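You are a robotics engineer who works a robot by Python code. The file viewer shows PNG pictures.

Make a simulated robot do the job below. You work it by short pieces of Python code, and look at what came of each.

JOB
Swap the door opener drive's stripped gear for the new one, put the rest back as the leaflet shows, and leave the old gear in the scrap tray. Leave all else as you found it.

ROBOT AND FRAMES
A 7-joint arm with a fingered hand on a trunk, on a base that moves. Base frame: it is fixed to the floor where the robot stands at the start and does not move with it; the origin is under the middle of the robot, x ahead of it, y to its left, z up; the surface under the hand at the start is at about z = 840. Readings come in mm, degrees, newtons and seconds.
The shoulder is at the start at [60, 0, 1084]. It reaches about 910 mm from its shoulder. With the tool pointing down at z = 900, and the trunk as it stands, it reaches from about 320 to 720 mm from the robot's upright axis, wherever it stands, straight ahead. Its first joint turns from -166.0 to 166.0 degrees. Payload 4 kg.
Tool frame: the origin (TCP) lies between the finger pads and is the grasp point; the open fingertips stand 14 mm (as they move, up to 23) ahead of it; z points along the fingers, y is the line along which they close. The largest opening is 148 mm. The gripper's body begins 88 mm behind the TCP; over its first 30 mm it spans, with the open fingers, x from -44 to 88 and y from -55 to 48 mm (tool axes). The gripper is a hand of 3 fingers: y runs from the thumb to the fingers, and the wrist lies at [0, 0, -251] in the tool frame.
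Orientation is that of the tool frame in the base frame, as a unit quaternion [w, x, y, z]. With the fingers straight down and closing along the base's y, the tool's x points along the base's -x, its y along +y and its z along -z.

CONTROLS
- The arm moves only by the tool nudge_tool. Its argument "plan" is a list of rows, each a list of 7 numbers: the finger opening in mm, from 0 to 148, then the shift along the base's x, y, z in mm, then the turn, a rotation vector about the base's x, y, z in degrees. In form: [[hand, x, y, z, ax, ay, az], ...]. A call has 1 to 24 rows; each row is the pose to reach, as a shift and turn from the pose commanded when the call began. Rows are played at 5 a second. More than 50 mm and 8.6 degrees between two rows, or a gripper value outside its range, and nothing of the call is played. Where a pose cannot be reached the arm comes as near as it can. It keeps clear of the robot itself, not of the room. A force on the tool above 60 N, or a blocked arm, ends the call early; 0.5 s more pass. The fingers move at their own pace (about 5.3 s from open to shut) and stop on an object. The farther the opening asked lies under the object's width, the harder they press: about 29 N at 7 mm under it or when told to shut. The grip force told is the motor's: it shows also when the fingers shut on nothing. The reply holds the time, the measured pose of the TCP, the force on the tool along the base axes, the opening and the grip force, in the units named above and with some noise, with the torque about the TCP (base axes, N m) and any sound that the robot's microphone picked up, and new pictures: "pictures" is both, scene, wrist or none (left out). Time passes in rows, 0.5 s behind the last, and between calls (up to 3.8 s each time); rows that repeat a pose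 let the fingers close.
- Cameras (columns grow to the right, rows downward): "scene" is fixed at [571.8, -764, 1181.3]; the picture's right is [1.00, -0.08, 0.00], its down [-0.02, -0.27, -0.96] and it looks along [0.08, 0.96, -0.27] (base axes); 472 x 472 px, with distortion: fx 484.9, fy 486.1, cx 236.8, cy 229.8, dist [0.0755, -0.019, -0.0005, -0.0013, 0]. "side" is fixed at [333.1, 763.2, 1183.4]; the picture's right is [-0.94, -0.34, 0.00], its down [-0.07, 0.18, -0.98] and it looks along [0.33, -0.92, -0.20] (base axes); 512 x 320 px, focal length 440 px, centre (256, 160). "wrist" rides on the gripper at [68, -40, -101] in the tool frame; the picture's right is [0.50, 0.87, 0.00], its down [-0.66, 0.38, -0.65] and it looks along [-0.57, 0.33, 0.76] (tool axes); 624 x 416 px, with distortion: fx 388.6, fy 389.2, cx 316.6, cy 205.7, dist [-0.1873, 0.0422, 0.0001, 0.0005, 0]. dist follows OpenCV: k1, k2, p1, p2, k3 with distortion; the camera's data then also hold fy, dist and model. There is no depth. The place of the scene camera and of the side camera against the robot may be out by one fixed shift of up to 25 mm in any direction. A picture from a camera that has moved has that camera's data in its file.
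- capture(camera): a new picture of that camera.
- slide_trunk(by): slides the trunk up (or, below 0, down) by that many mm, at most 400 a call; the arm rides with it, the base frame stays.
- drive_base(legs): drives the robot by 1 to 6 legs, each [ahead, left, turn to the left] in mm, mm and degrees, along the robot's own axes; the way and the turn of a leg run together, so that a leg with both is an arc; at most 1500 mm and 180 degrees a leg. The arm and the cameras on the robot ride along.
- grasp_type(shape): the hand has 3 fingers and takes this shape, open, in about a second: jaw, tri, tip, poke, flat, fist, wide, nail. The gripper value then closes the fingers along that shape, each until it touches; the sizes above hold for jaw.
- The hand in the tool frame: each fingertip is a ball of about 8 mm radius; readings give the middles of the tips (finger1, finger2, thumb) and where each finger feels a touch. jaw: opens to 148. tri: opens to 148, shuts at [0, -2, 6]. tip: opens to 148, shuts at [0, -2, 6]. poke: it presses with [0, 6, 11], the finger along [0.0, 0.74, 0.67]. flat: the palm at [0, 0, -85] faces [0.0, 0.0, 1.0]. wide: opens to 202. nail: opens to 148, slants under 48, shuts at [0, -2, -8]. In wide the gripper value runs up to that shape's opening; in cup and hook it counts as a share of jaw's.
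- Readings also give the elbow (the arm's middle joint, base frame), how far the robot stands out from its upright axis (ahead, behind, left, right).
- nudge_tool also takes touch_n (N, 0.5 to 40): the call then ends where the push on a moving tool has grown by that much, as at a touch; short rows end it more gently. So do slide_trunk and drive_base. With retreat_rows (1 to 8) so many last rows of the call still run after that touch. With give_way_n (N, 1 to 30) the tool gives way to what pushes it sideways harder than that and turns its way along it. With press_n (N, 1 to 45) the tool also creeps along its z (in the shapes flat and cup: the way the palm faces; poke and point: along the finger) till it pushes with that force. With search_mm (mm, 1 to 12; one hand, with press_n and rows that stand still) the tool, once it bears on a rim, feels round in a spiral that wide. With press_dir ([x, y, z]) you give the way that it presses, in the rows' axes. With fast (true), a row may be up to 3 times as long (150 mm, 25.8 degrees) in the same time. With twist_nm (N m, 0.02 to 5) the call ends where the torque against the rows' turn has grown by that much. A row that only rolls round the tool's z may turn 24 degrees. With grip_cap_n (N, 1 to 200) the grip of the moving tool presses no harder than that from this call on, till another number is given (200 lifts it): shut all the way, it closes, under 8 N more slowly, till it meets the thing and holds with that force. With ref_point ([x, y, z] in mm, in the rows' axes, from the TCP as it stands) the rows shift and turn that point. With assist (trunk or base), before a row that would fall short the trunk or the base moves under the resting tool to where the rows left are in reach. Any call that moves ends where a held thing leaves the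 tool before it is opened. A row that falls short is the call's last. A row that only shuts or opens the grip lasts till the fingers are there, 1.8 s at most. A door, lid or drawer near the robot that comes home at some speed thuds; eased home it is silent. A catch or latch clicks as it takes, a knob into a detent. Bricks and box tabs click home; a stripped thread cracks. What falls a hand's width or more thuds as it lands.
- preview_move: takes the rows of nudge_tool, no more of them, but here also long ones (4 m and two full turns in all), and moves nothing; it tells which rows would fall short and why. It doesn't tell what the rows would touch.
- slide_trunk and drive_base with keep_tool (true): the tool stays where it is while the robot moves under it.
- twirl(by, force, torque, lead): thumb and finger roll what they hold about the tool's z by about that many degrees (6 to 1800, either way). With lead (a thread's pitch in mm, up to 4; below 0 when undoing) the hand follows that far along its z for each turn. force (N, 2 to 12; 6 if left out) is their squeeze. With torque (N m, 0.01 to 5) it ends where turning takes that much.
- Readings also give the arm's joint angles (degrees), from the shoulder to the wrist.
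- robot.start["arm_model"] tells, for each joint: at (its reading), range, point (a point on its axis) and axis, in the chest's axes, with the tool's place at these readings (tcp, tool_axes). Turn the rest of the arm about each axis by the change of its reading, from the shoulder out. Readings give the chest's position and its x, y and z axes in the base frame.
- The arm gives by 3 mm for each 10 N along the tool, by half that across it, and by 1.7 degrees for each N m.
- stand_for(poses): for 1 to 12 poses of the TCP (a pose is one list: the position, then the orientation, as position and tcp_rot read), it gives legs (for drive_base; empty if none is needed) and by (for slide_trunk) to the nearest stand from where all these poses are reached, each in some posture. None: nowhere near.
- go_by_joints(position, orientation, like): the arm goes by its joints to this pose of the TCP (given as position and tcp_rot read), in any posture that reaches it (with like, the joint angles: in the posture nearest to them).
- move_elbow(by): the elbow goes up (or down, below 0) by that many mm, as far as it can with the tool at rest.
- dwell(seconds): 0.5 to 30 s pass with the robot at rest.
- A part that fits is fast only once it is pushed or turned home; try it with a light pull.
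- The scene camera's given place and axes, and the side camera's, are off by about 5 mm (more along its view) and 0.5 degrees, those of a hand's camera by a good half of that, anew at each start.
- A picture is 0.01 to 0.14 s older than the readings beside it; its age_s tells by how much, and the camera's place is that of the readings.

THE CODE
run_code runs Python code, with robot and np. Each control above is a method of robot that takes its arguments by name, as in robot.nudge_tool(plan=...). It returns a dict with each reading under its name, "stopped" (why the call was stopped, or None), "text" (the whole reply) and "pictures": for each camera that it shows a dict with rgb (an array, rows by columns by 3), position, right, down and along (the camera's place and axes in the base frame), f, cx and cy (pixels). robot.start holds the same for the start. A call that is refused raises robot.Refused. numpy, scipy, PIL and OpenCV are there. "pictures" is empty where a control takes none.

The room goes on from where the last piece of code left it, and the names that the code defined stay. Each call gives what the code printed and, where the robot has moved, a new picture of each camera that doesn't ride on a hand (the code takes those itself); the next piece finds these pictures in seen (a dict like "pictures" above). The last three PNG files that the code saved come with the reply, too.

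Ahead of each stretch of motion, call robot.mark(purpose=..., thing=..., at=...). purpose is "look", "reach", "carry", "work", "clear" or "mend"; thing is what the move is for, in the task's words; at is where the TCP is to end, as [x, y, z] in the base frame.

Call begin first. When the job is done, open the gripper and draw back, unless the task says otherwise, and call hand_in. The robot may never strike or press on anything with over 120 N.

Request:
begin()

```text
The code runs in /workdir/runs/start0.
t: 0.0
position: [387.0, 78.5, 1126.6]
tcp_rot: [0.0, 0.0, 1.0, 0.0]
wrist_force: [0.1, -0.2, 0.4]
moment: [0.04, -0.02, -0.02]
opening: 147.8
finger_force: 0.0
shape: jaw
fingertips: [[71.3, 41.2, 5.5], [-70.8, 40.9, 5.9], [0.3, -81.9, 6.0]]
joint angles: [-28.3, -3.8, -14.2, 108.1, -0.9, 75.5, -75.5]
elbow: [77.7, -2.1, 1422.5]
trunk travel left (down, up): [-519.0, 71.0]
robot x, y, heading: [2.4, 0.1, -0.0]
stands out: [471.0, 285.0, 319.0, 261.0]
chest position: [-0.6, -0.6, 1084.5]
chest axes: [[1.0, 0.0, 0.0], [0.0, 1.0, -0.0001], [0.0, 0.0001, 1.0]]
at 0 s; pictures: scene, side
```

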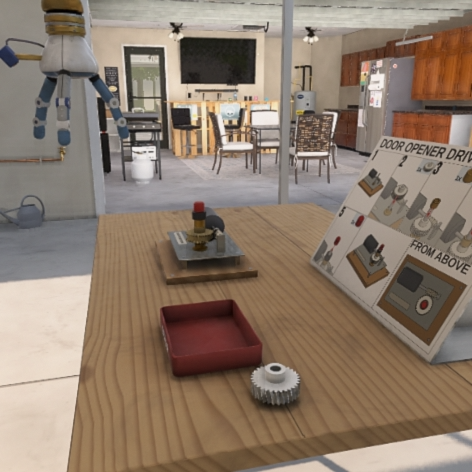

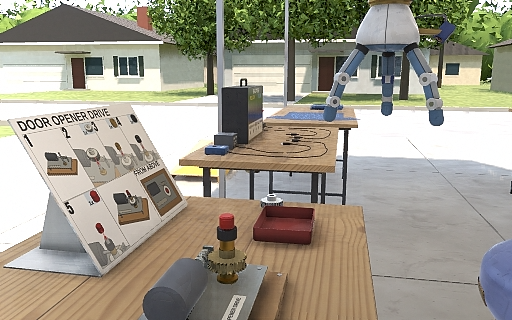

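```python
from PIL import Image
import cv2
print(robot.start.keys())
print(robot.start['arm_model'])
def save(pic,name,box=None,s=1):
    im=Image.fromarray(pic['rgb'] if isinstance(pic,dict) else pic)
    if box: im=im.crop(box)
    im=im.resize((int(im.width*s),int(im.height*s)),Image.LANCZOS)
    im.save(name)
w=robot.capture(camera='wrist')
print(w.keys(), w['text'])
W0=w['pictures']['wrist']
print({k:v for k,v in W0.items() if k!='rgb'})
S0=robot.start['pictures']['scene']; D0=robot.start['pictures']['side']
print({k:v for k,v in S0.items() if k!='rgb'});print({k:v for k,v in D0.items() if k!='rgb'})
save(W0,'w.png',s=2)
save(S0,'s.png',(300,125,472,375),4)
save(D0,'d.png',(0,90,330,320),4)
```

```text
dict_keys(['stopped', 'text', 't', 'position', 'tcp_rot', 'wrist_force', 'moment', 'opening', 'finger_force', 'shape', 'fingertips', 'joint angles', 'elbow', 'trunk travel left (down, up)', 'robot x, y, heading', 'stands out', 'chest position', 'chest axes', 'pictures', 'arm_model'])
{'at': [-28.34, -3.77, -14.15, 108.12, -0.95, 75.54, -75.54], 'range': [[-164.0, 164.0], [-84.0, 118.0], [-147.0, 147.0], [2.0, 147.0], [-164.0, 164.0], [-115.0, 115.0], [-172.0, 172.0]], 'point': [[60.0, -0.1, -161.7], [60.0, -0.1, 0.2], [54.1, -3.2, 101.0], [75.9, -1.7, 338.4], [181.9, 25.0, 347.9], [388.1, 78.2, 293.0], [388.1, 78.2, 223.0]], 'axis': [[0.0, 0.0001, -1.0], [-0.4747, 0.8801, 0.0001], [-0.0578, -0.0313, 0.9978], [-0.2456, 0.9692, 0.0161], [0.9377, 0.2417, -0.2497], [-0.2496, 0.9684, 0.0001], [0.0, 0.0001, -1.0]], 'slides': [False, False, False, False, False, False, False], 'tcp': [388.1, 78.2, 42.3], 'tool_axes': [[-1.0, 0.0001, 0.0], [0.0001, 1.0, 0.0001], [0.0, 0.0001, -1.0]]}
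dict_keys(['stopped', 'text', 'taken', 'pictures']) taken
{'position': array([ 320.5,   38.3, 1226.5]), 'right': array([-0.4998,  0.8662,  0.0025]), 'down': array([0.6557, 0.3765, 0.6544]), 'along': array([ 0.5659,  0.3287, -0.7562]), 'f': 388.6, 'cx': 316.6, 'cy': 205.7, 'fy': 389.2, 'dist': array([-1.873e-01,  4.220e-02,  1.000e-04,  5.000e-04,  0.000e+00]), 'model': 'radial', 'age_s': 0.084}
{'position': array([ 571.8, -764. , 1181.3]), 'right': array([ 0.9967, -0.0813,  0.    ]), 'down': array([-0.0219, -0.2684, -0.9631]), 'along': array([ 0.0783,  0.9599, -0.2693]), 'f': 484.9, 'cx': 236.8, 'cy': 229.8, 'fy': 486.1, 'dist': array([ 0.0755, -0.019 , -0.0005, -0.0013,  0.    ]), 'model': 'radial', 'age_s': 0.079}
{'position': array([ 333.1,  763.2, 1183.4]), 'right': array([-0.94  , -0.3411,  0.    ]), 'down': array([-0.0668,  0.1841, -0.9806]), 'along': array([ 0.3345, -0.9218, -0.1958]), 'f': 439.6, 'cx': 256.0, 'cy': 160.0, 'age_s': 0.092}
at 0 s; pictures: w.png, s.png, d.png
```

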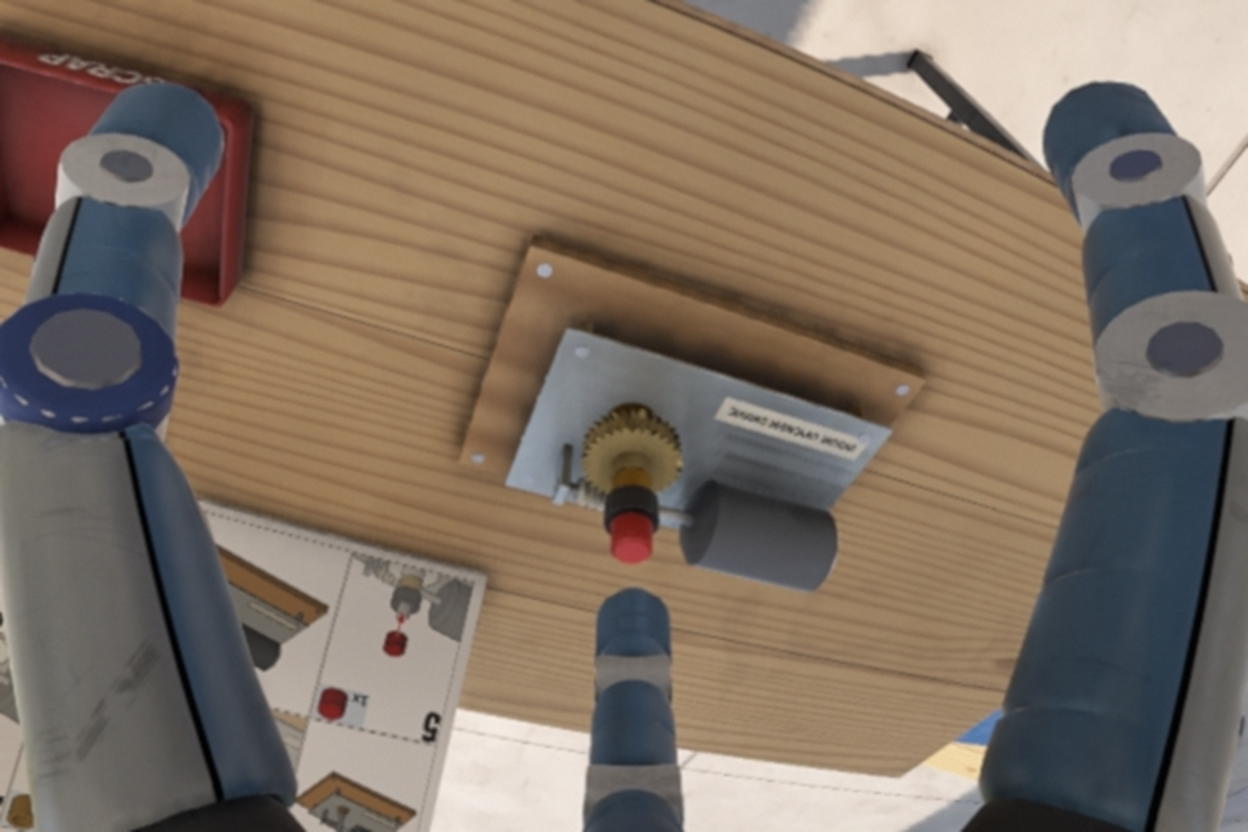

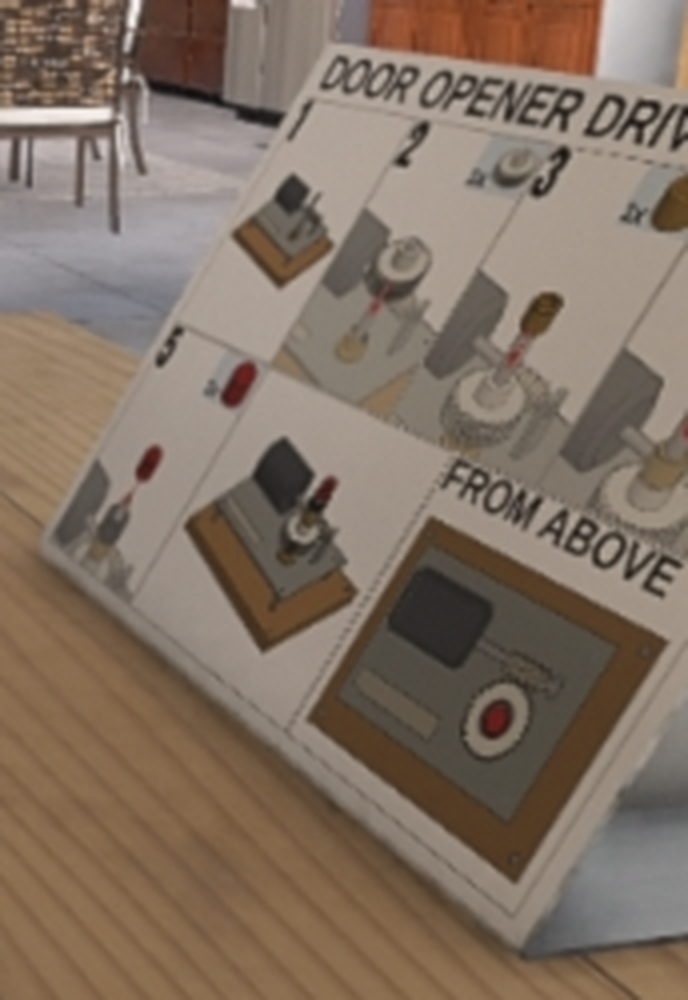

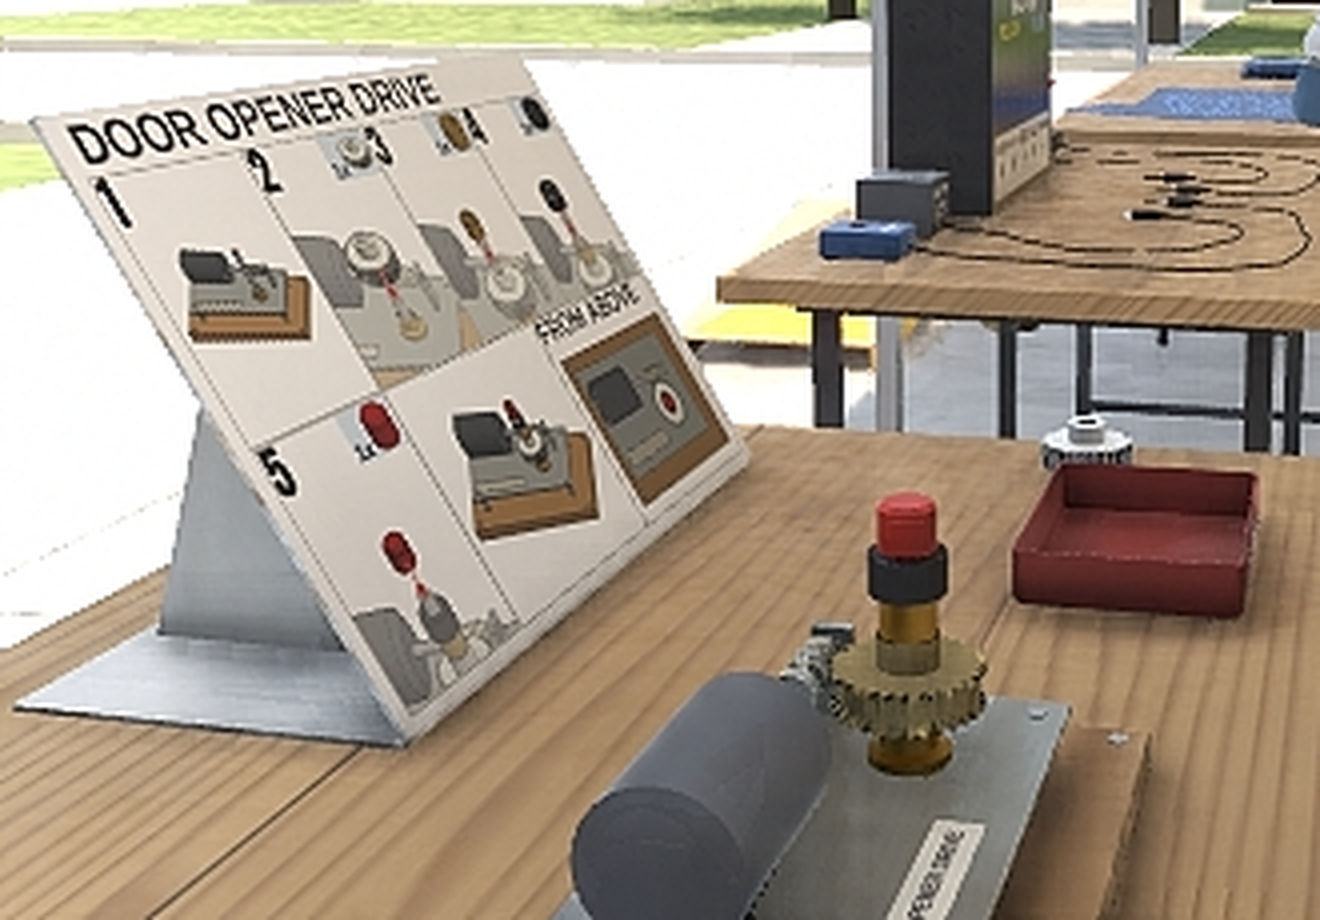

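```python
def avg(cam,n=8):
    ps=[robot.capture(camera=cam)['pictures'][cam] for i in range(n)]
    p=dict(ps[-1]); p['rgb']=np.clip(np.mean([q['rgb'].astype(float) for q in ps],0)+.5,0,255).astype(np.uint8)
    for k in ('position','right','down','along'): p[k]=np.mean([q[k] for q in ps],0)
    return p
S0=avg('scene');D0=avg('side');W0=avg('wrist')
def rect(p,src,name,W=1400,H=1000):
    M=cv2.getPerspectiveTransform(np.float32(src),np.float32([[0,0],[W,0],[W,H],[0,H]]))
    Image.fromarray(cv2.warpPerspective(p['rgb'],M,(W,H),flags=cv2.INTER_LANCZOS4)).save(name)
rect(D0,[[7.5,119],[130,102],[187.5,205],[102,276]],'l1.png')
rect(S0,[[382,135],[520,152],[430,363],[310,263]],'l2.png')
a=Image.fromarray(S0['rgb']).crop((150,190,270,290)).resize((960,800),Image.LANCZOS)
b=Image.fromarray(S0['rgb']).crop((240,345,315,420)).resize((800,800),Image.LANCZOS)
c=Image.new('RGB',(1760,800));c.paste(a,(0,0));c.paste(b,(960,0));c.save('c.png')
```

```text
at 0 s; pictures: l1.png, l2.png, c.png
```

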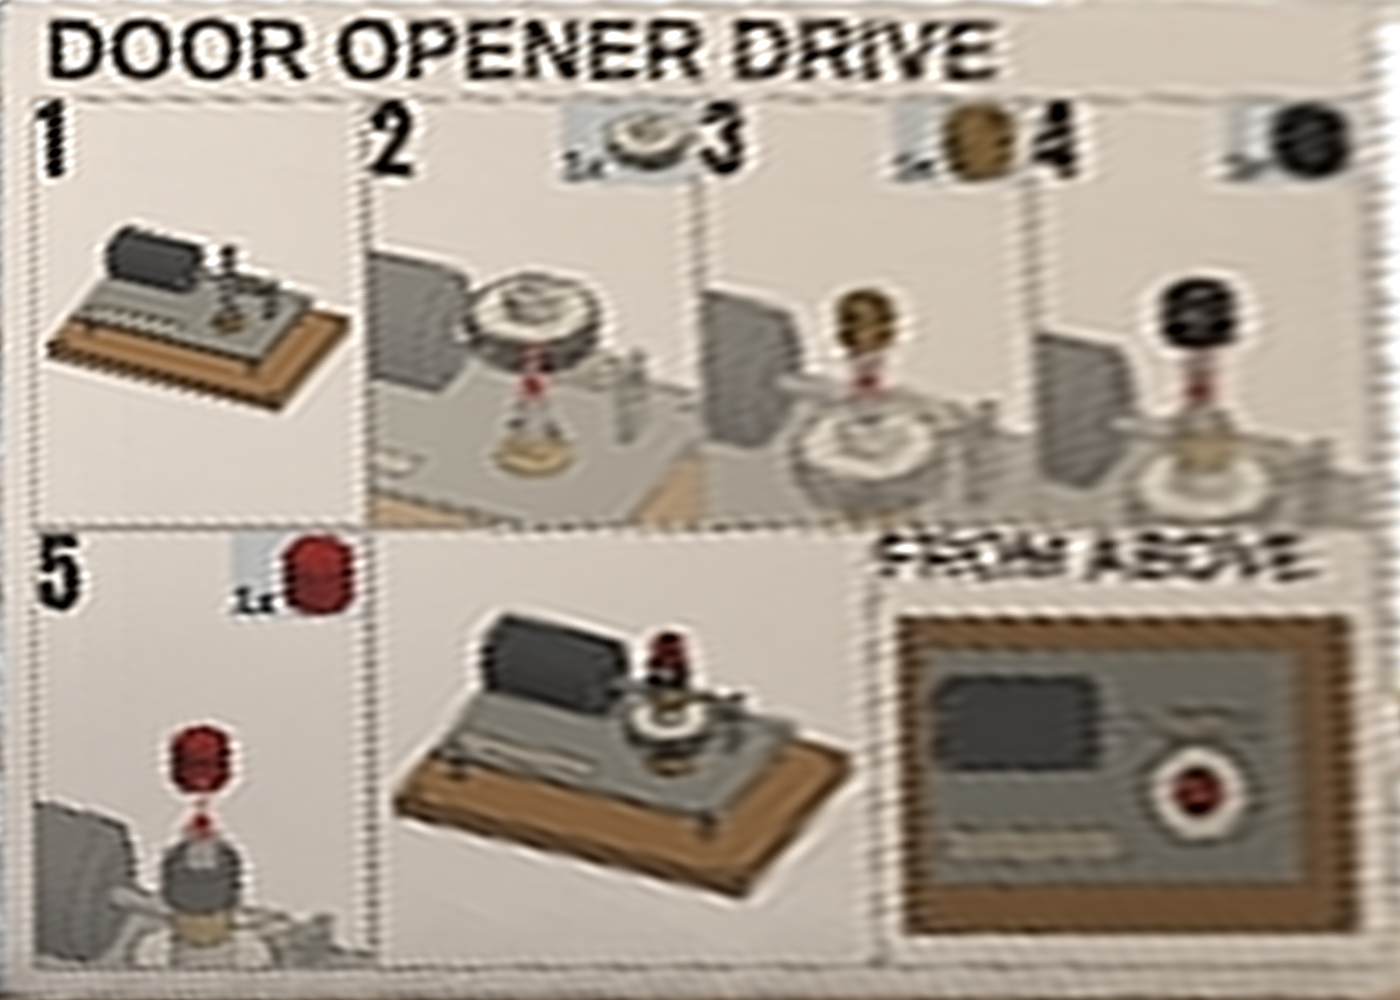

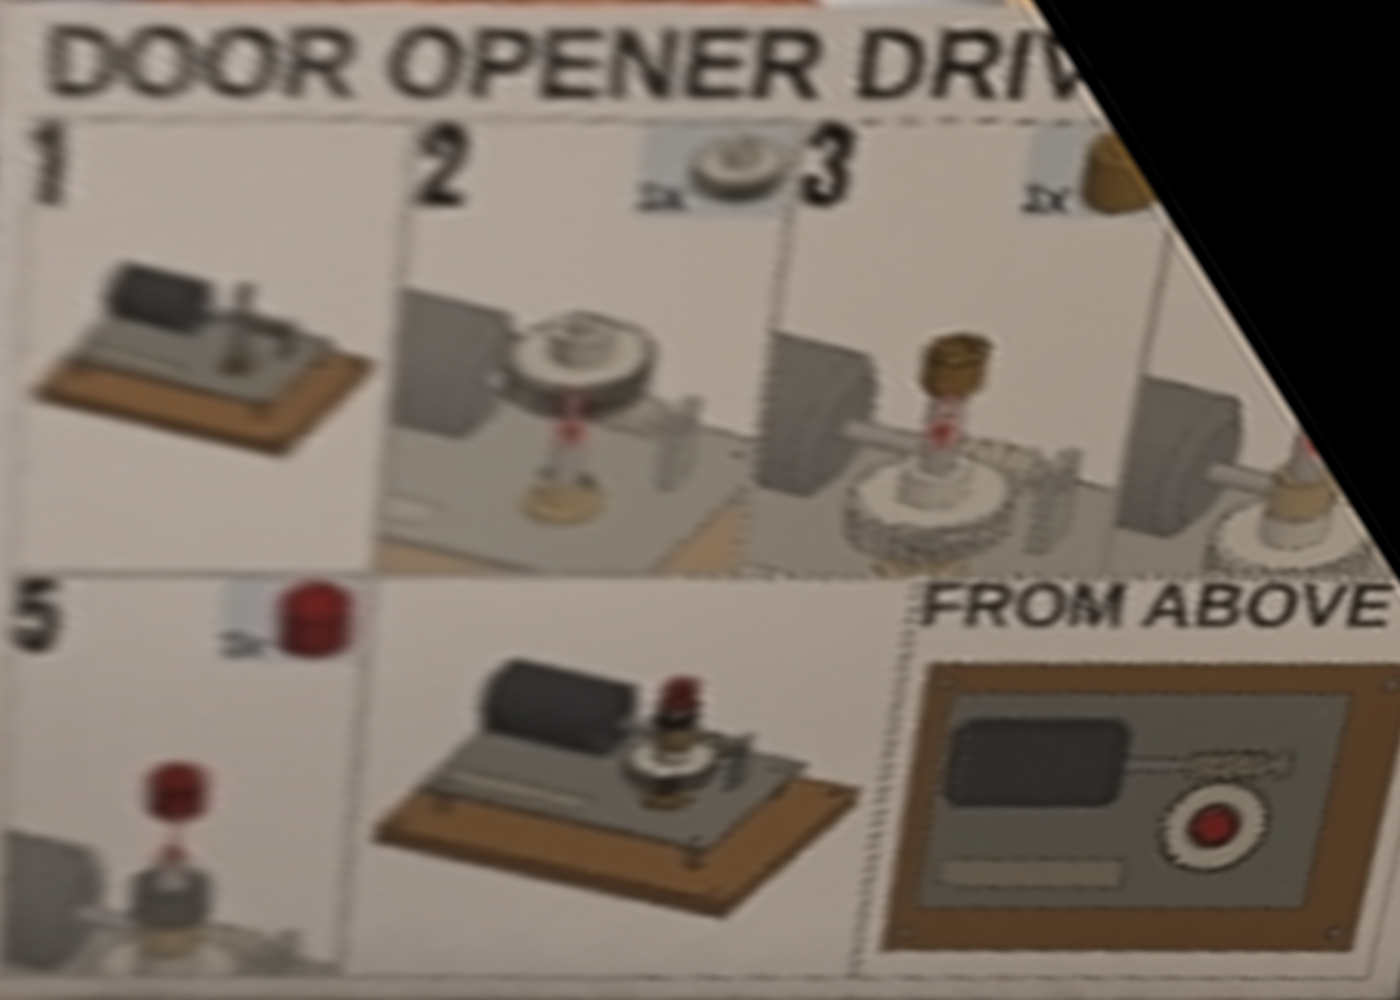

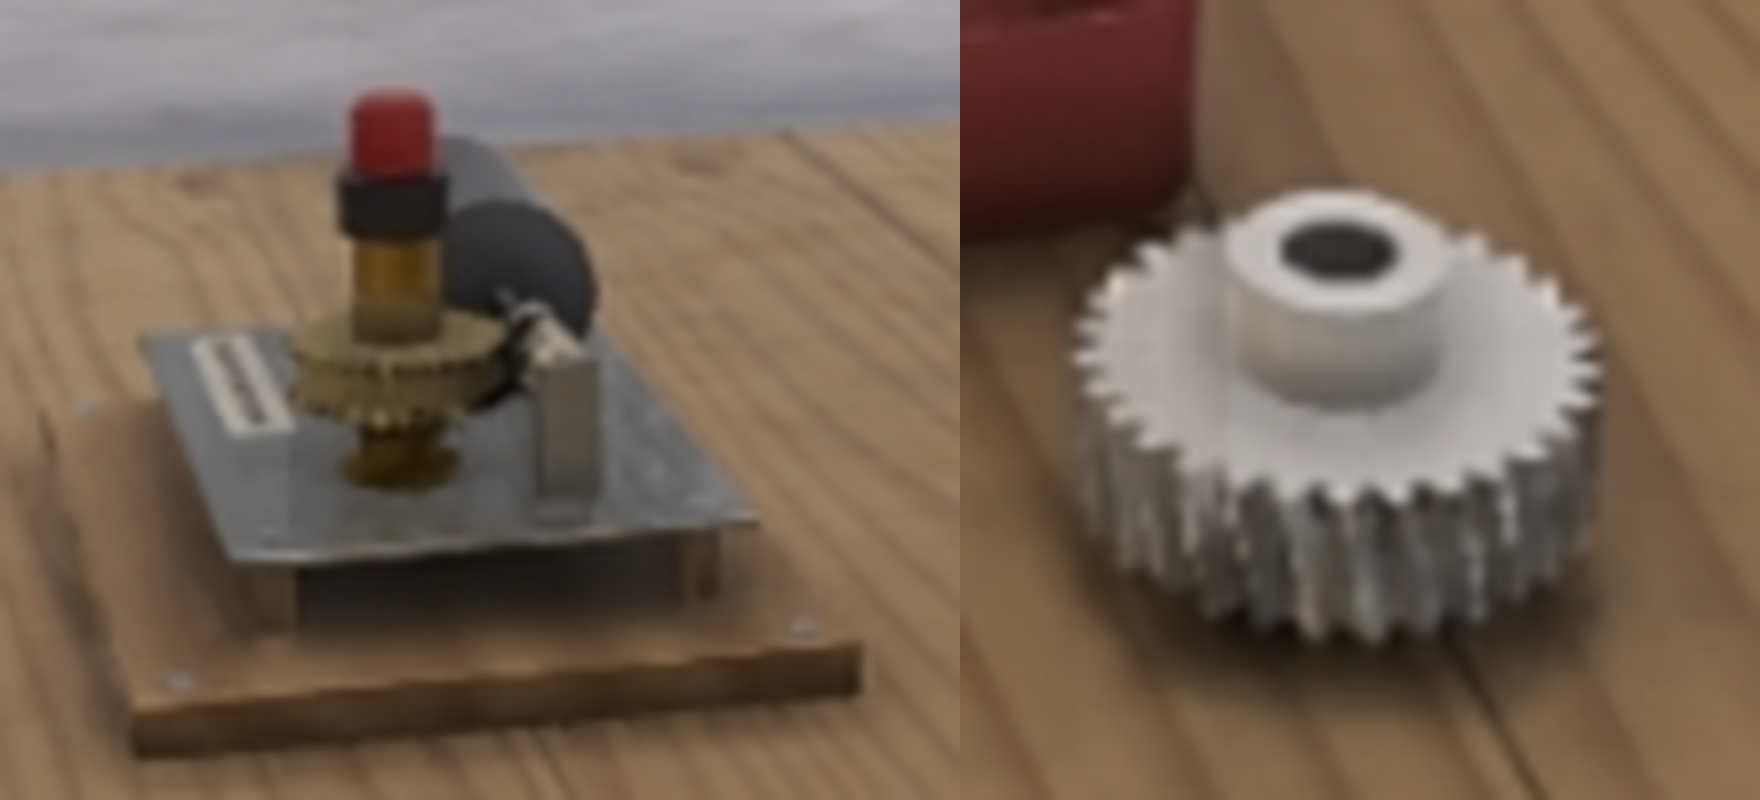

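```python
from PIL import ImageDraw
def K(p): return np.array([[p['f'],0,p['cx']],[0,p.get('fy',p['f']),p['cy']],[0,0,1.]])
def Rm(p): return np.array([p['right'],p['down'],p['along']])
def dist(p): return np.array(p.get('dist',np.zeros(5)),float)
def ray(p,uv):
    x=cv2.undistortPointsIter(np.array([[uv]],float),K(p),dist(p),None,None,(3,50,1e-9))[0,0] if hasattr(cv2,'undistortPointsIter') else cv2.undistortPoints(np.array([[uv]],float),K(p),dist(p))[0,0]
    d=Rm(p).T@np.array([x[0],x[1],1]); return np.array(p['position'],float),d/np.linalg.norm(d)
def proj(p,X):
    X=np.atleast_2d(np.array(X,float)); c=(X-p['position'])@Rm(p).T
    return cv2.projectPoints(c,np.zeros(3),np.zeros(3),K(p),dist(p))[0][:,0]
def onz(p,uv,z):
    o,d=ray(p,uv); return o+d*(z-o[2])/d[2]
def tri(*a):
    A=np.zeros((3,3));b=np.zeros(3);rs=[ray(p,uv) for p,uv in a]
    for o,d in rs:
        M=np.eye(3)-np.outer(d,d);A+=M;b+=M@o
    X=np.linalg.solve(A,b)
    return X.round(1),[round(float(np.linalg.norm(np.cross(X-o,d))),1) for o,d in rs]
def zoom(p,box,s,name=None,step=10,pts=None,gain=1):
    a=p['rgb'] if isinstance(p,dict) else p
    if gain!=1: a=(255*(a/255.)**(1/gain)).astype(np.uint8)
    im=Image.fromarray(a).crop(box); im=im.resize((im.width*s,im.height*s),Image.BICUBIC)
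    d=ImageDraw.Draw(im)
    for u in range((box[0]//step+1)*step,box[2],step):
        x=(u-box[0]+.5)*s; d.line([x,0,x,8],fill='yellow'); d.text((x+2,8),str(u),fill='yellow')
        for v in range((box[1]//step+1)*step,box[3],step):
            y=(v-box[1]+.5)*s; d.ellipse([x-1,y-1,x+1,y+1],fill='cyan')
    for v in range((box[1]//step+1)*step,box[3],step):
        y=(v-box[1]+.5)*s; d.line([0,y,8,y],fill='yellow'); d.text((10,y-5),str(v),fill='yellow')
    if pts is not None:
        for u,v in pts:
            x=(u-box[0]+.5)*s;y=(v-box[1]+.5)*s; d.ellipse([x-1,y-1,x+1,y+1],fill='lime')
    if name: im.save(name)
    return im
zoom(S0,(150,190,270,290),11,'a.png');zoom(D0,(180,200,300,310),10,'b.png');zoom(W0,(220,105,470,305),6,'c.png')
```

```text
at 0 s; pictures: a.png, b.png, c.png
```

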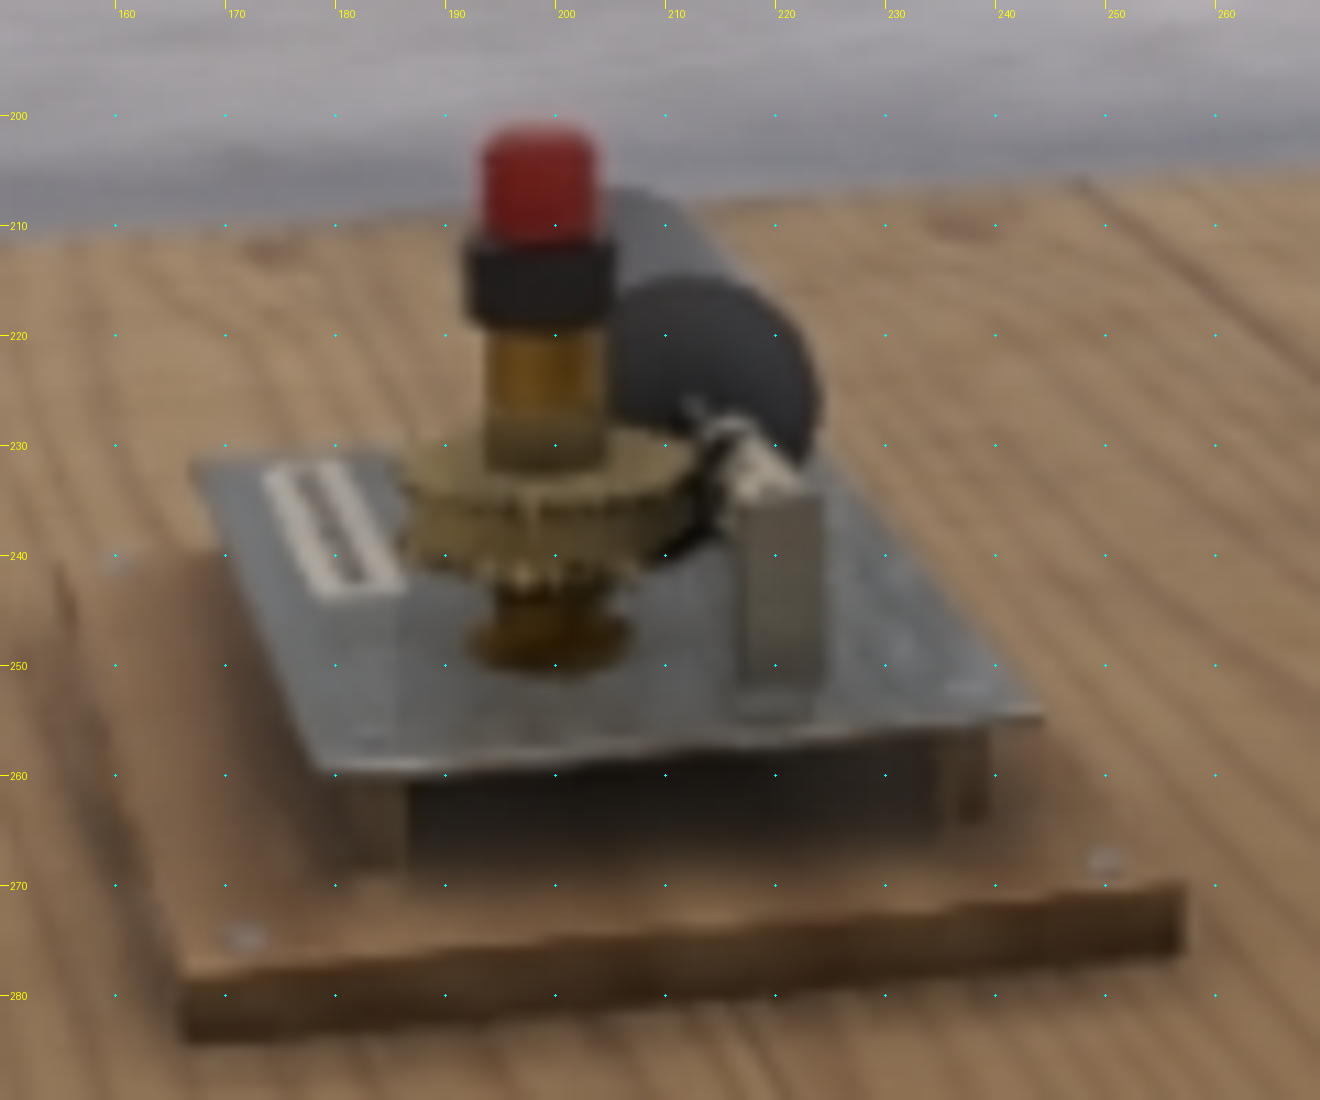

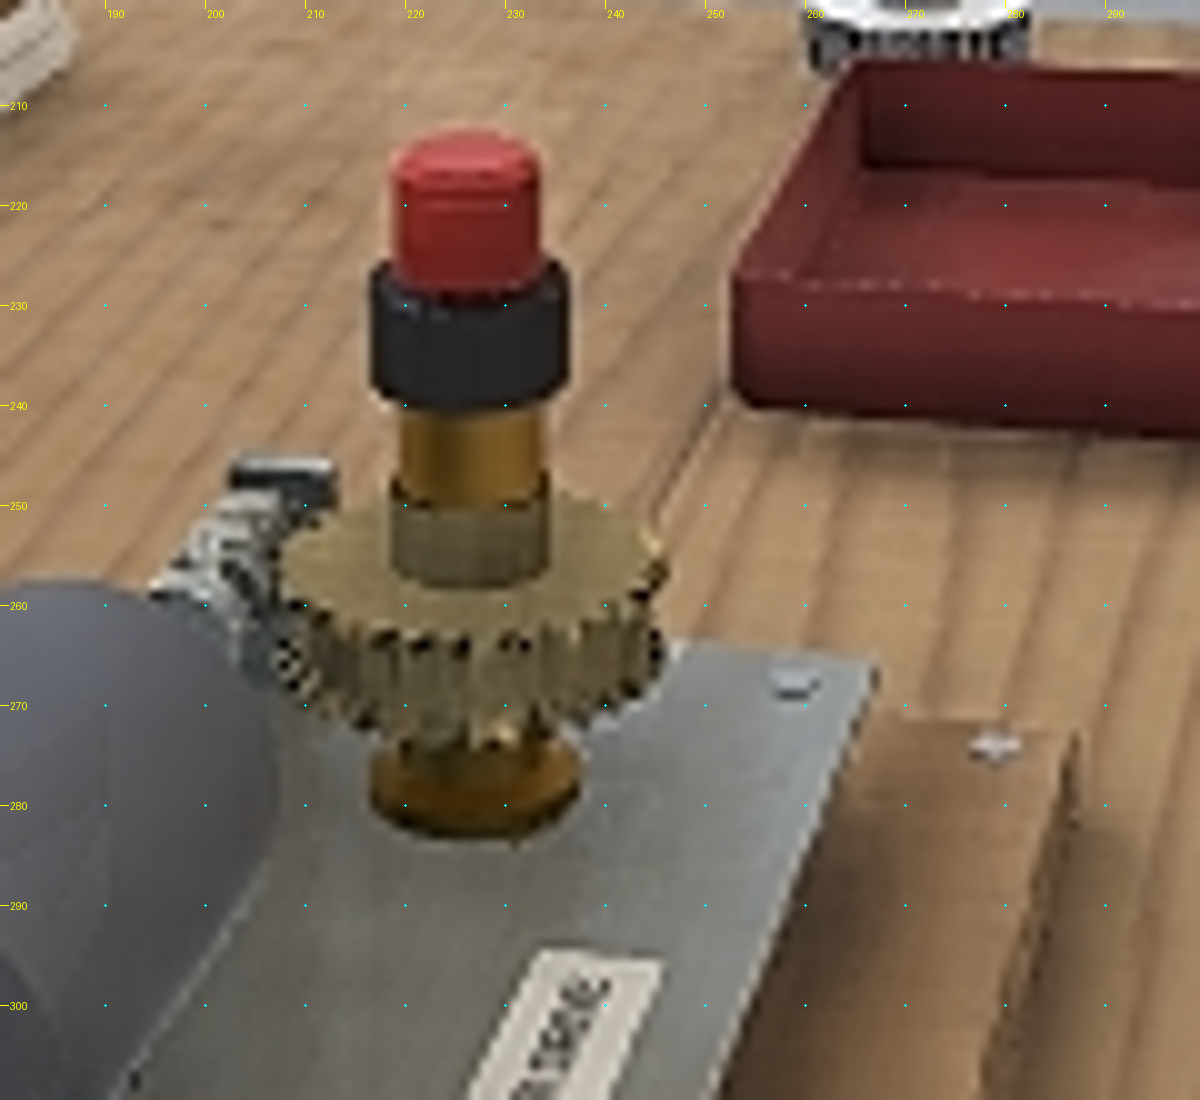

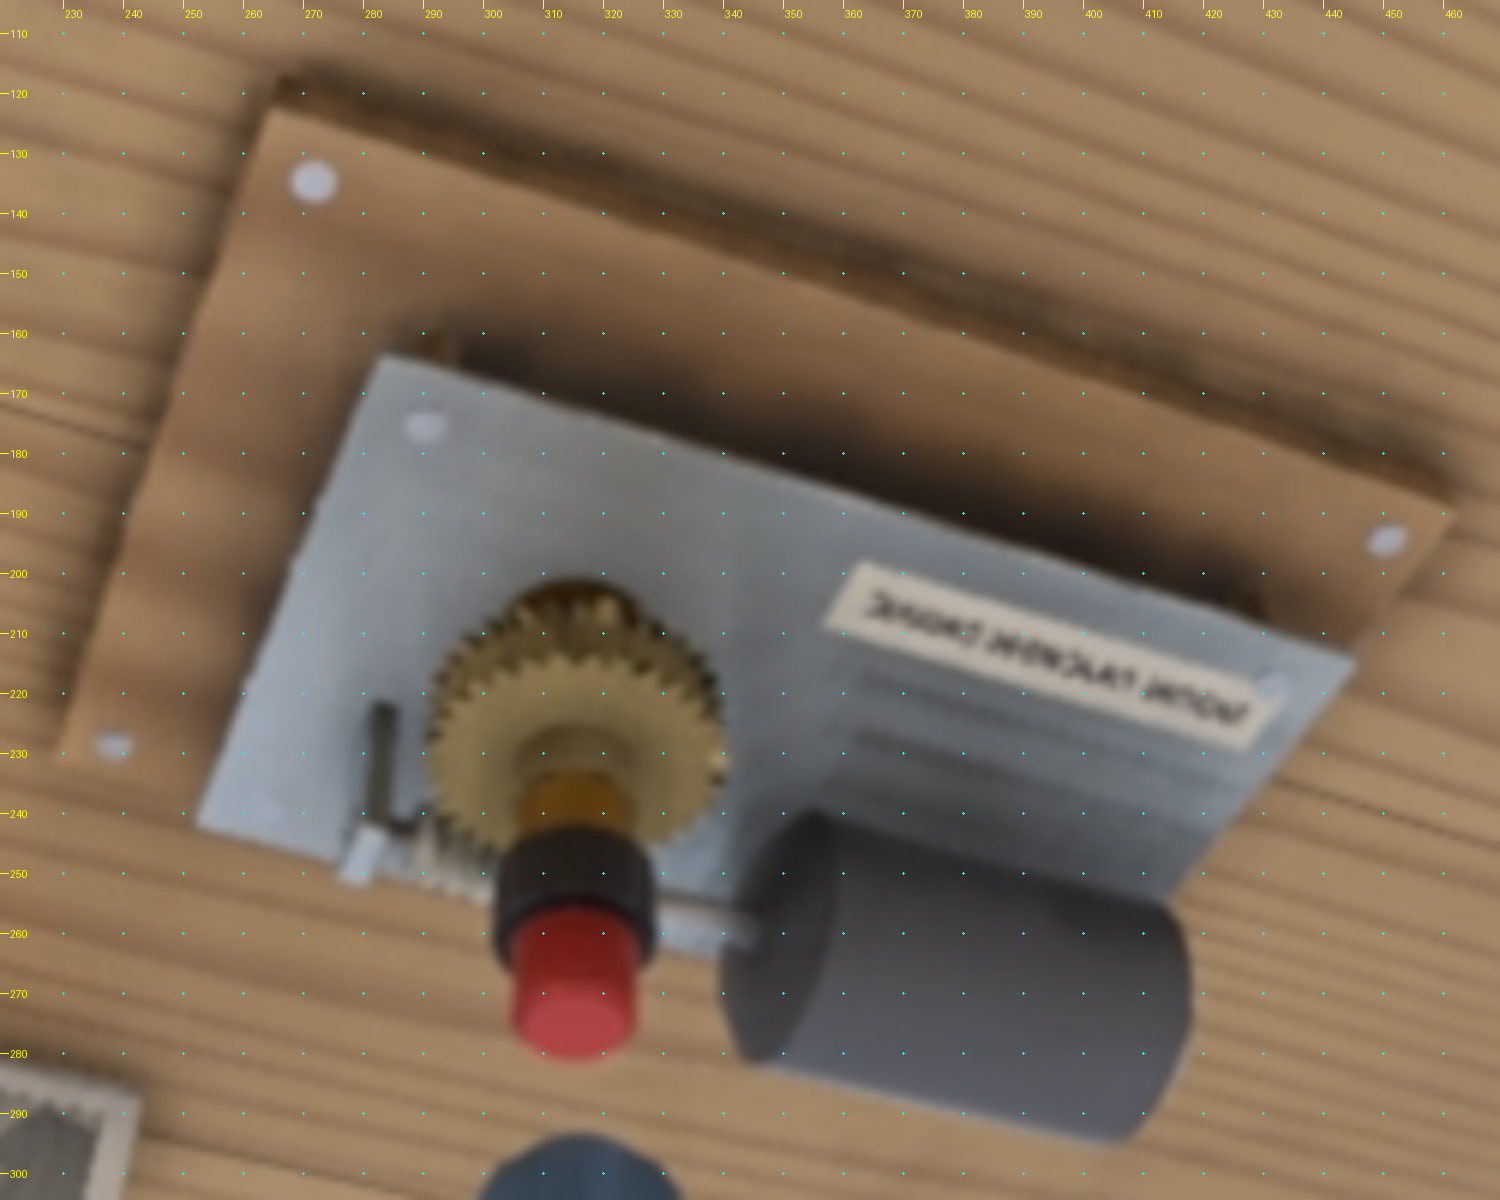

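```python
print('cap top',tri((S0,(198.5,202.3)),(D0,(226.2,214.8)),(W0,(315.2,274.5))))
print('cap top WS',tri((S0,(198.5,202.3)),(W0,(315.2,274.5))),tri((D0,(226.2,214.8)),(W0,(315.2,274.5))),tri((S0,(198.5,202.3)),(D0,(226.2,214.8))))
print('screw',tri((S0,(172,274.8)),(D0,(279,274)),(W0,(271.7,134.7))))
print('screw2',tri((S0,(249.8,267.8)),(W0,(238.4,228.7))))
print('screw3',tri((S0,(160,240.8)),(W0,(450.5,194.4))))
print('platecorner',tri((S0,(178.3,259)),(D0,(267.2,265.7)),(W0,(283,163.5))))
print('platecorner2',tri((S0,(244.5,254)),(W0,(252,241.8))))
print('platecorner3',tri((S0,(167,231.3)),(W0,(445.7,215))))
print('new gear',tri((S0,(275,368)),(D0,(271.5,195))), onz(S0,(275,368),875))
from scipy.spatial.transform import Rotation as Rot
def Rq(q): return Rot.from_quat([q[1],q[2],q[3],q[0]])
def tips(r): return np.array(r['position'])+Rq(r['tcp_rot']).apply(np.array(r['fingertips']))
T=tips(robot.start);print(T)
zoom(S0,(0,60,150,160),8,'a.png',pts=proj(S0,T));zoom(D0,(310,50,460,140),8,'b.png',pts=proj(D0,T));zoom(W0,(0,0,624,416),2,'c.png',50,pts=proj(W0,T))
print(proj(S0,T),proj(D0,T),proj(W0,T))
```

```text
cap top (array([581.5, 191.4, 976. ]), [9.6, 5.6, 4.9])
cap top WS (array([576.6, 186.4, 978.4]), [6.4, 6.4]) (array([587.8, 191.7, 976.1]), [0.4, 0.4]) (array([578.2, 199.5, 974.8]), [7.0, 7.0])
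screw (array([527.6, 105.6, 853.8]), [8.0, 3.3, 6.0])
screw2 (array([674. , 125.9, 858.8]), [6.2, 6.2])
screw3 (array([488.3, 329.4, 857.3]), [8.2, 8.2])
platecorner (array([540.2, 128.3, 877. ]), [8.8, 4.2, 6.4])
platecorner2 (array([665.1, 144.5, 881.1]), [6.0, 6.0])
platecorner3 (array([504.9, 328.2, 880.3]), [7.9, 7.9])
new gear (array([ 660.6, -264.8,  875.4]), [3.9, 3.9]) [ 656.7977551  -267.60757486  875.        ]
[[ 315.7  119.7 1121.1]
 [ 457.8  119.4 1120.7]
 [ 386.7   -3.4 1120.6]]
[[ 46.0224873  128.31802468]
 [130.84221279 128.88168597]
 [ 71.55985609 134.57410968]] [[428.9301244  118.78292249]
 [325.51524867 115.61526191]
 [381.93818615 110.40709564]] [[560.72303352  66.20767845]
 [319.44466053 312.51651004]
 [ 82.47567069  65.2636167 ]]
at 0 s; pictures: a.png, b.png, c.png
```

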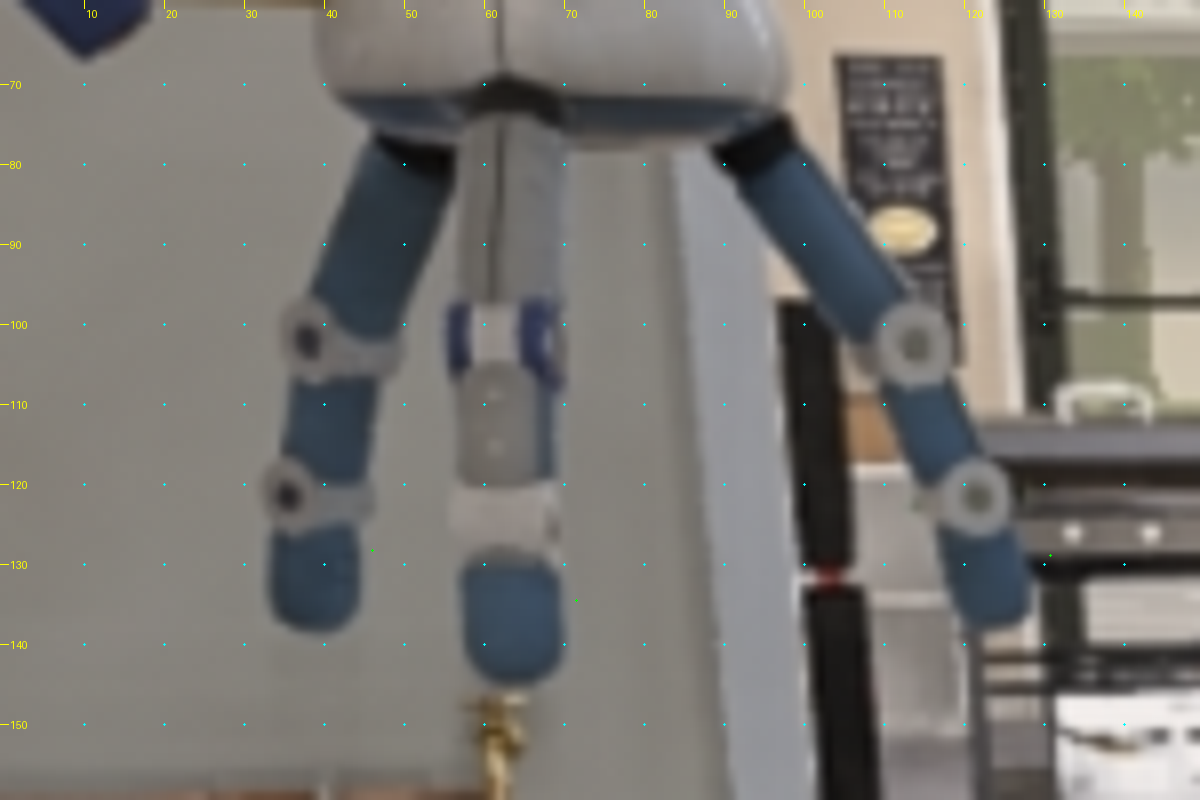

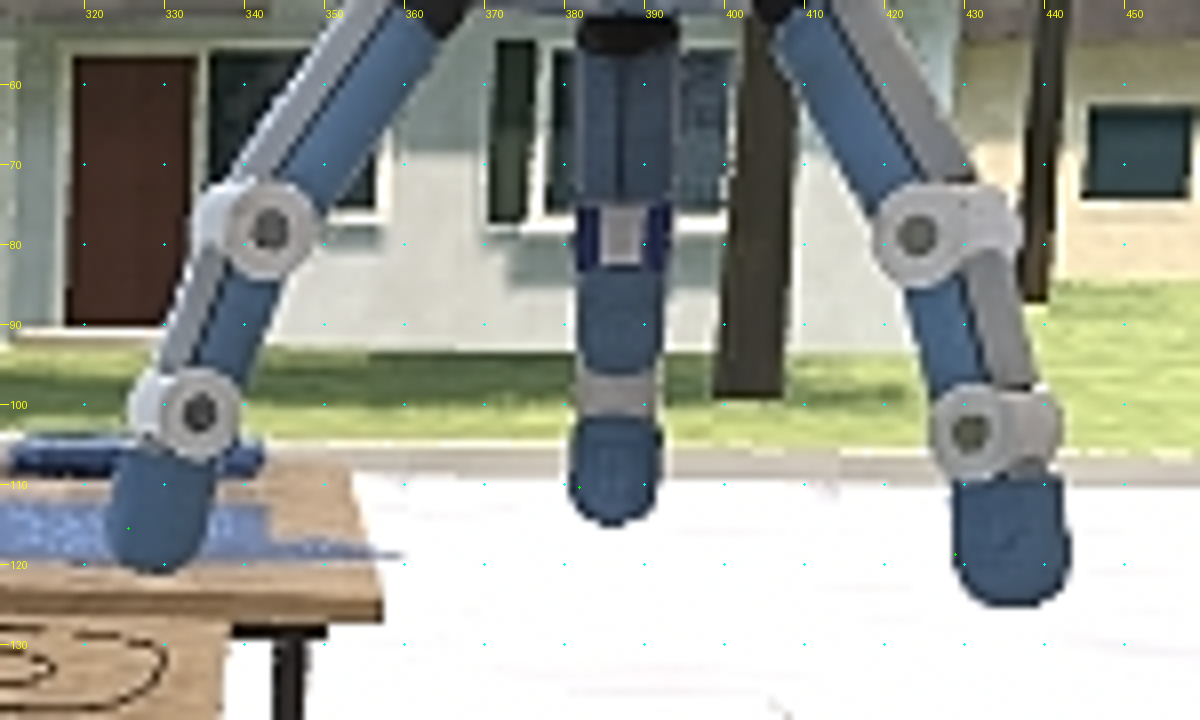

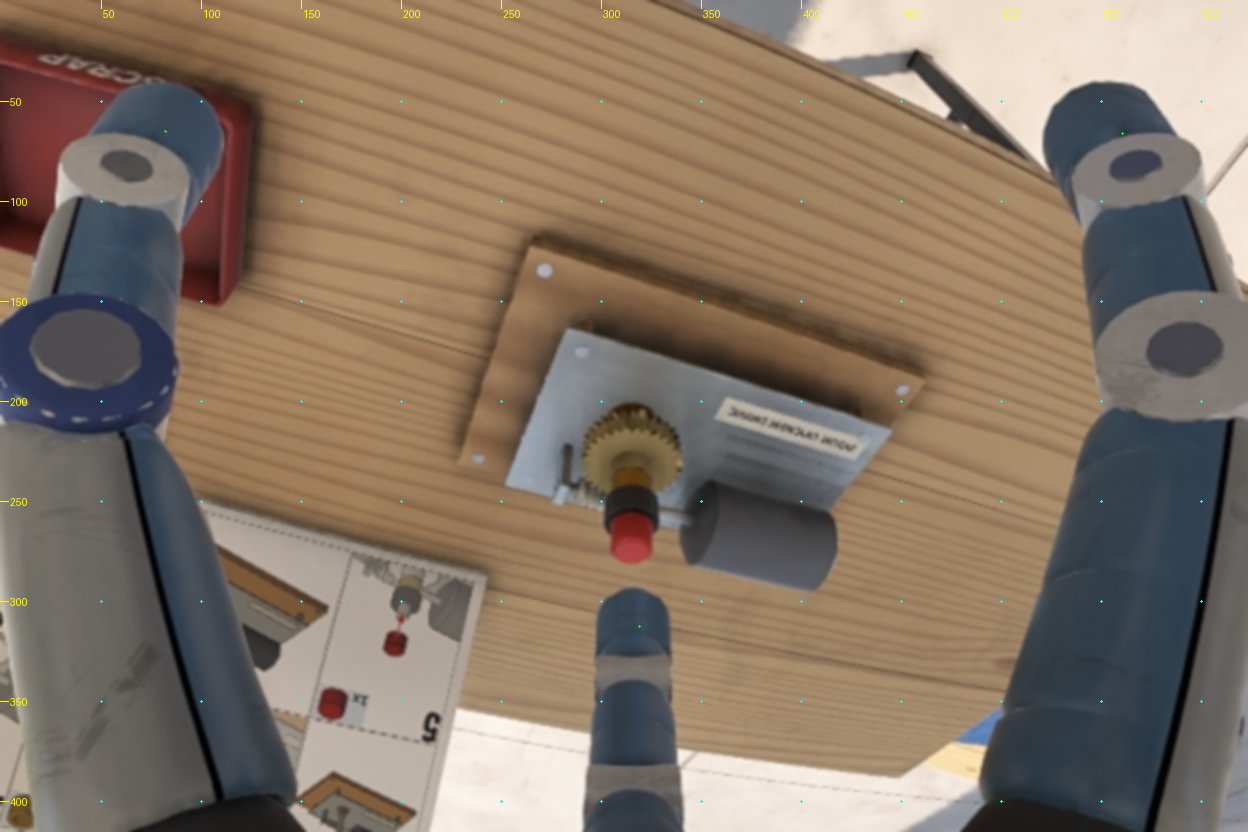

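```python
from scipy.optimize import least_squares
def corr(p,c,local):
    q=dict(p);R=Rm(p)
    q['position']=np.array(p['position'],float)+(R.T@c[:3] if local else c[:3])
    R2=Rot.from_rotvec(np.radians(c[3:6])).as_matrix()@R
    q['right'],q['down'],q['along']=R2; return q
S0['cam']='s';D0['cam']='d';W0['cam']='w'
known=[(S0,T[0],(39,134),.8),(S0,T[1],(123.3,133.6),.8),(S0,T[2],(63.5,139.7),.8),(D0,T[0],(436,120),.8),(D0,T[1],(329,116),.8),(D0,T[2],(386,110.7),.8),
 (W0,T[0],(553,68),4),(W0,T[1],(316.5,311),3),(W0,T[2],(80,68),4)]
obs={'cap':[(S0,(198.5,202.3)),(D0,(226.2,214.8)),(W0,(315.2,274.5))],
'sc1':[(S0,(172,274.8)),(D0,(279,274)),(W0,(271.7,134.7))],
'sc2':[(S0,(249.8,267.8)),(W0,(238.4,228.7))],
'sc3':[(S0,(160,240.8)),(W0,(450.5,194.4))],
'pc1':[(S0,(178.3,259)),(D0,(267.2,265.7)),(W0,(283,163.5))],
'pc2':[(S0,(244.5,254)),(W0,(252,241.8))],
'pc3':[(S0,(167,231.3)),(W0,(445.7,215))],
'ps1':[(S0,(183.5,255.7)),(D0,(258.8,267.5)),(W0,(290.3,175.5))],
'ng':[(S0,(275,368)),(D0,(271.5,195))]}
CC={'s':np.zeros(6),'d':np.zeros(6),'w':np.zeros(6)}
def C(p,cc=None): return corr(p,(cc or CC)[p['cam']],p['cam']=='w')
def ba():
    global CC,PT
    names=list(obs); x0=np.r_[CC['s'],CC['d'],CC['w'],np.concatenate([tri(*[(C(p),uv) for p,uv in obs[n]])[0] for n in names])]
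    def f(x):
        cc={'s':x[:6],'d':x[6:12],'w':x[12:18]};r=[x[:3]/15,x[3:6]/.5,x[6:9]/15,x[9:12]/.5,x[12:15]/2.5,x[15:18]/.3]
        for p,X,uv,s in known: r.append((proj(C(p,cc),X)[0]-uv)/s)
        for i,n in enumerate(names):
            for p,uv in obs[n]: r.append((proj(C(p,cc),x[18+3*i:21+3*i])[0]-uv)/.6)
        z=lambda n:x[20+3*names.index(n)]
        r.append(np.array([z('sc1')-z('sc2'),z('sc1')-z('sc3'),z('pc1')-z('pc2'),z('pc1')-z('pc3')])/.3)
        return np.concatenate(r)
    s=least_squares(f,x0);x=s.x
    CC={'s':x[:6],'d':x[6:12],'w':x[12:18]};PT={n:x[18+3*i:21+3*i] for i,n in enumerate(names)}
    print('rms',np.sqrt(np.mean(s.fun**2)).round(2));print({k:v.round(2) for k,v in CC.items()})
    for n in names: print(n,PT[n].round(1))
np.set_printoptions(suppress=True,precision=2,linewidth=160)
ba()
s=C(S0);d=C(D0)
print('table',[onz(s,uv,840) for uv in [(98,216),(68,471),(307,202),(300,440)]],[onz(d,uv,840) for uv in [(362,206),(380,319)]])
print('tray rim',[onz(s,uv,872) for uv in [(161,307),(233,300),(262,346),(172,358)]],[onz(d,uv,872) for uv in [(264,206),(315,208),(312,231),(253,227)]])
print('leaflet',[onz(s,uv,842) for uv in [(310,263),(430,363)]], tri((s,(382,135)),(d,(7.5,119))))
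q=[0,0,1,0]
print(robot.stand_for(poses=[[*PT['ng'][:2],870]+q,[*PT['cap'][:2],1040]+q]))
```

```text
rms 0.34
{'s': array([ 7.93, -5.39,  3.19, -0.3 , -0.32, -0.32]), 'd': array([  7.69, -17.09,  -2.62,  -0.05,  -0.  ,   0.32]), 'w': array([ 1.37, -0.18, -1.78,  0.19, -0.05,  0.05])}
cap [586.3 192.6 979.5]
sc1 [532.  106.4 858.8]
sc2 [683.9 130.4 858.8]
sc3 [495.9 337.  858.8]
pc1 [544.9 128.9 881.5]
pc2 [675.  149.3 881.5]
pc3 [512.8 336.3 881.5]
ps1 [554.2 142.8 883.2]
ng [ 667.5 -269.9  879.4]
table [array([290.33, 680.28, 840.  ]), array([ 453.75, -362.13,  840.  ]), array([956.8 , 812.14, 840.  ]), array([ 682.04, -342.98,  840.  ])] [array([ 456.34, -387.74,  840.  ]), array([367.85, 153.62, 840.  ])]
tray rim [array([523.23, -69.08, 872.  ]), array([635.81, -53.87, 872.  ]), array([ 661.47, -204.27,  872.  ]), array([ 546.35, -222.75,  872.  ])] [array([ 662.54, -197.87,  872.  ]), array([ 546.38, -225.72,  872.  ]), array([518.77, -73.83, 872.  ]), array([636.65, -53.63, 872.  ])]
leaflet [array([820.43, 193.48, 842.  ]), array([ 884.34, -212.92,  842.  ])] (array([ 963.9,  213.7, 1105.2]), [0.5, 0.5])
{'stopped': None, 'text': 'legs: [[150.0, 0.0, 0.0]]\nby: 0.0', 'legs': [[150.0, 0.0, 0.0]], 'by': 0.0, 'pictures': {}}
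at 0 s; pictures: scene, side
```

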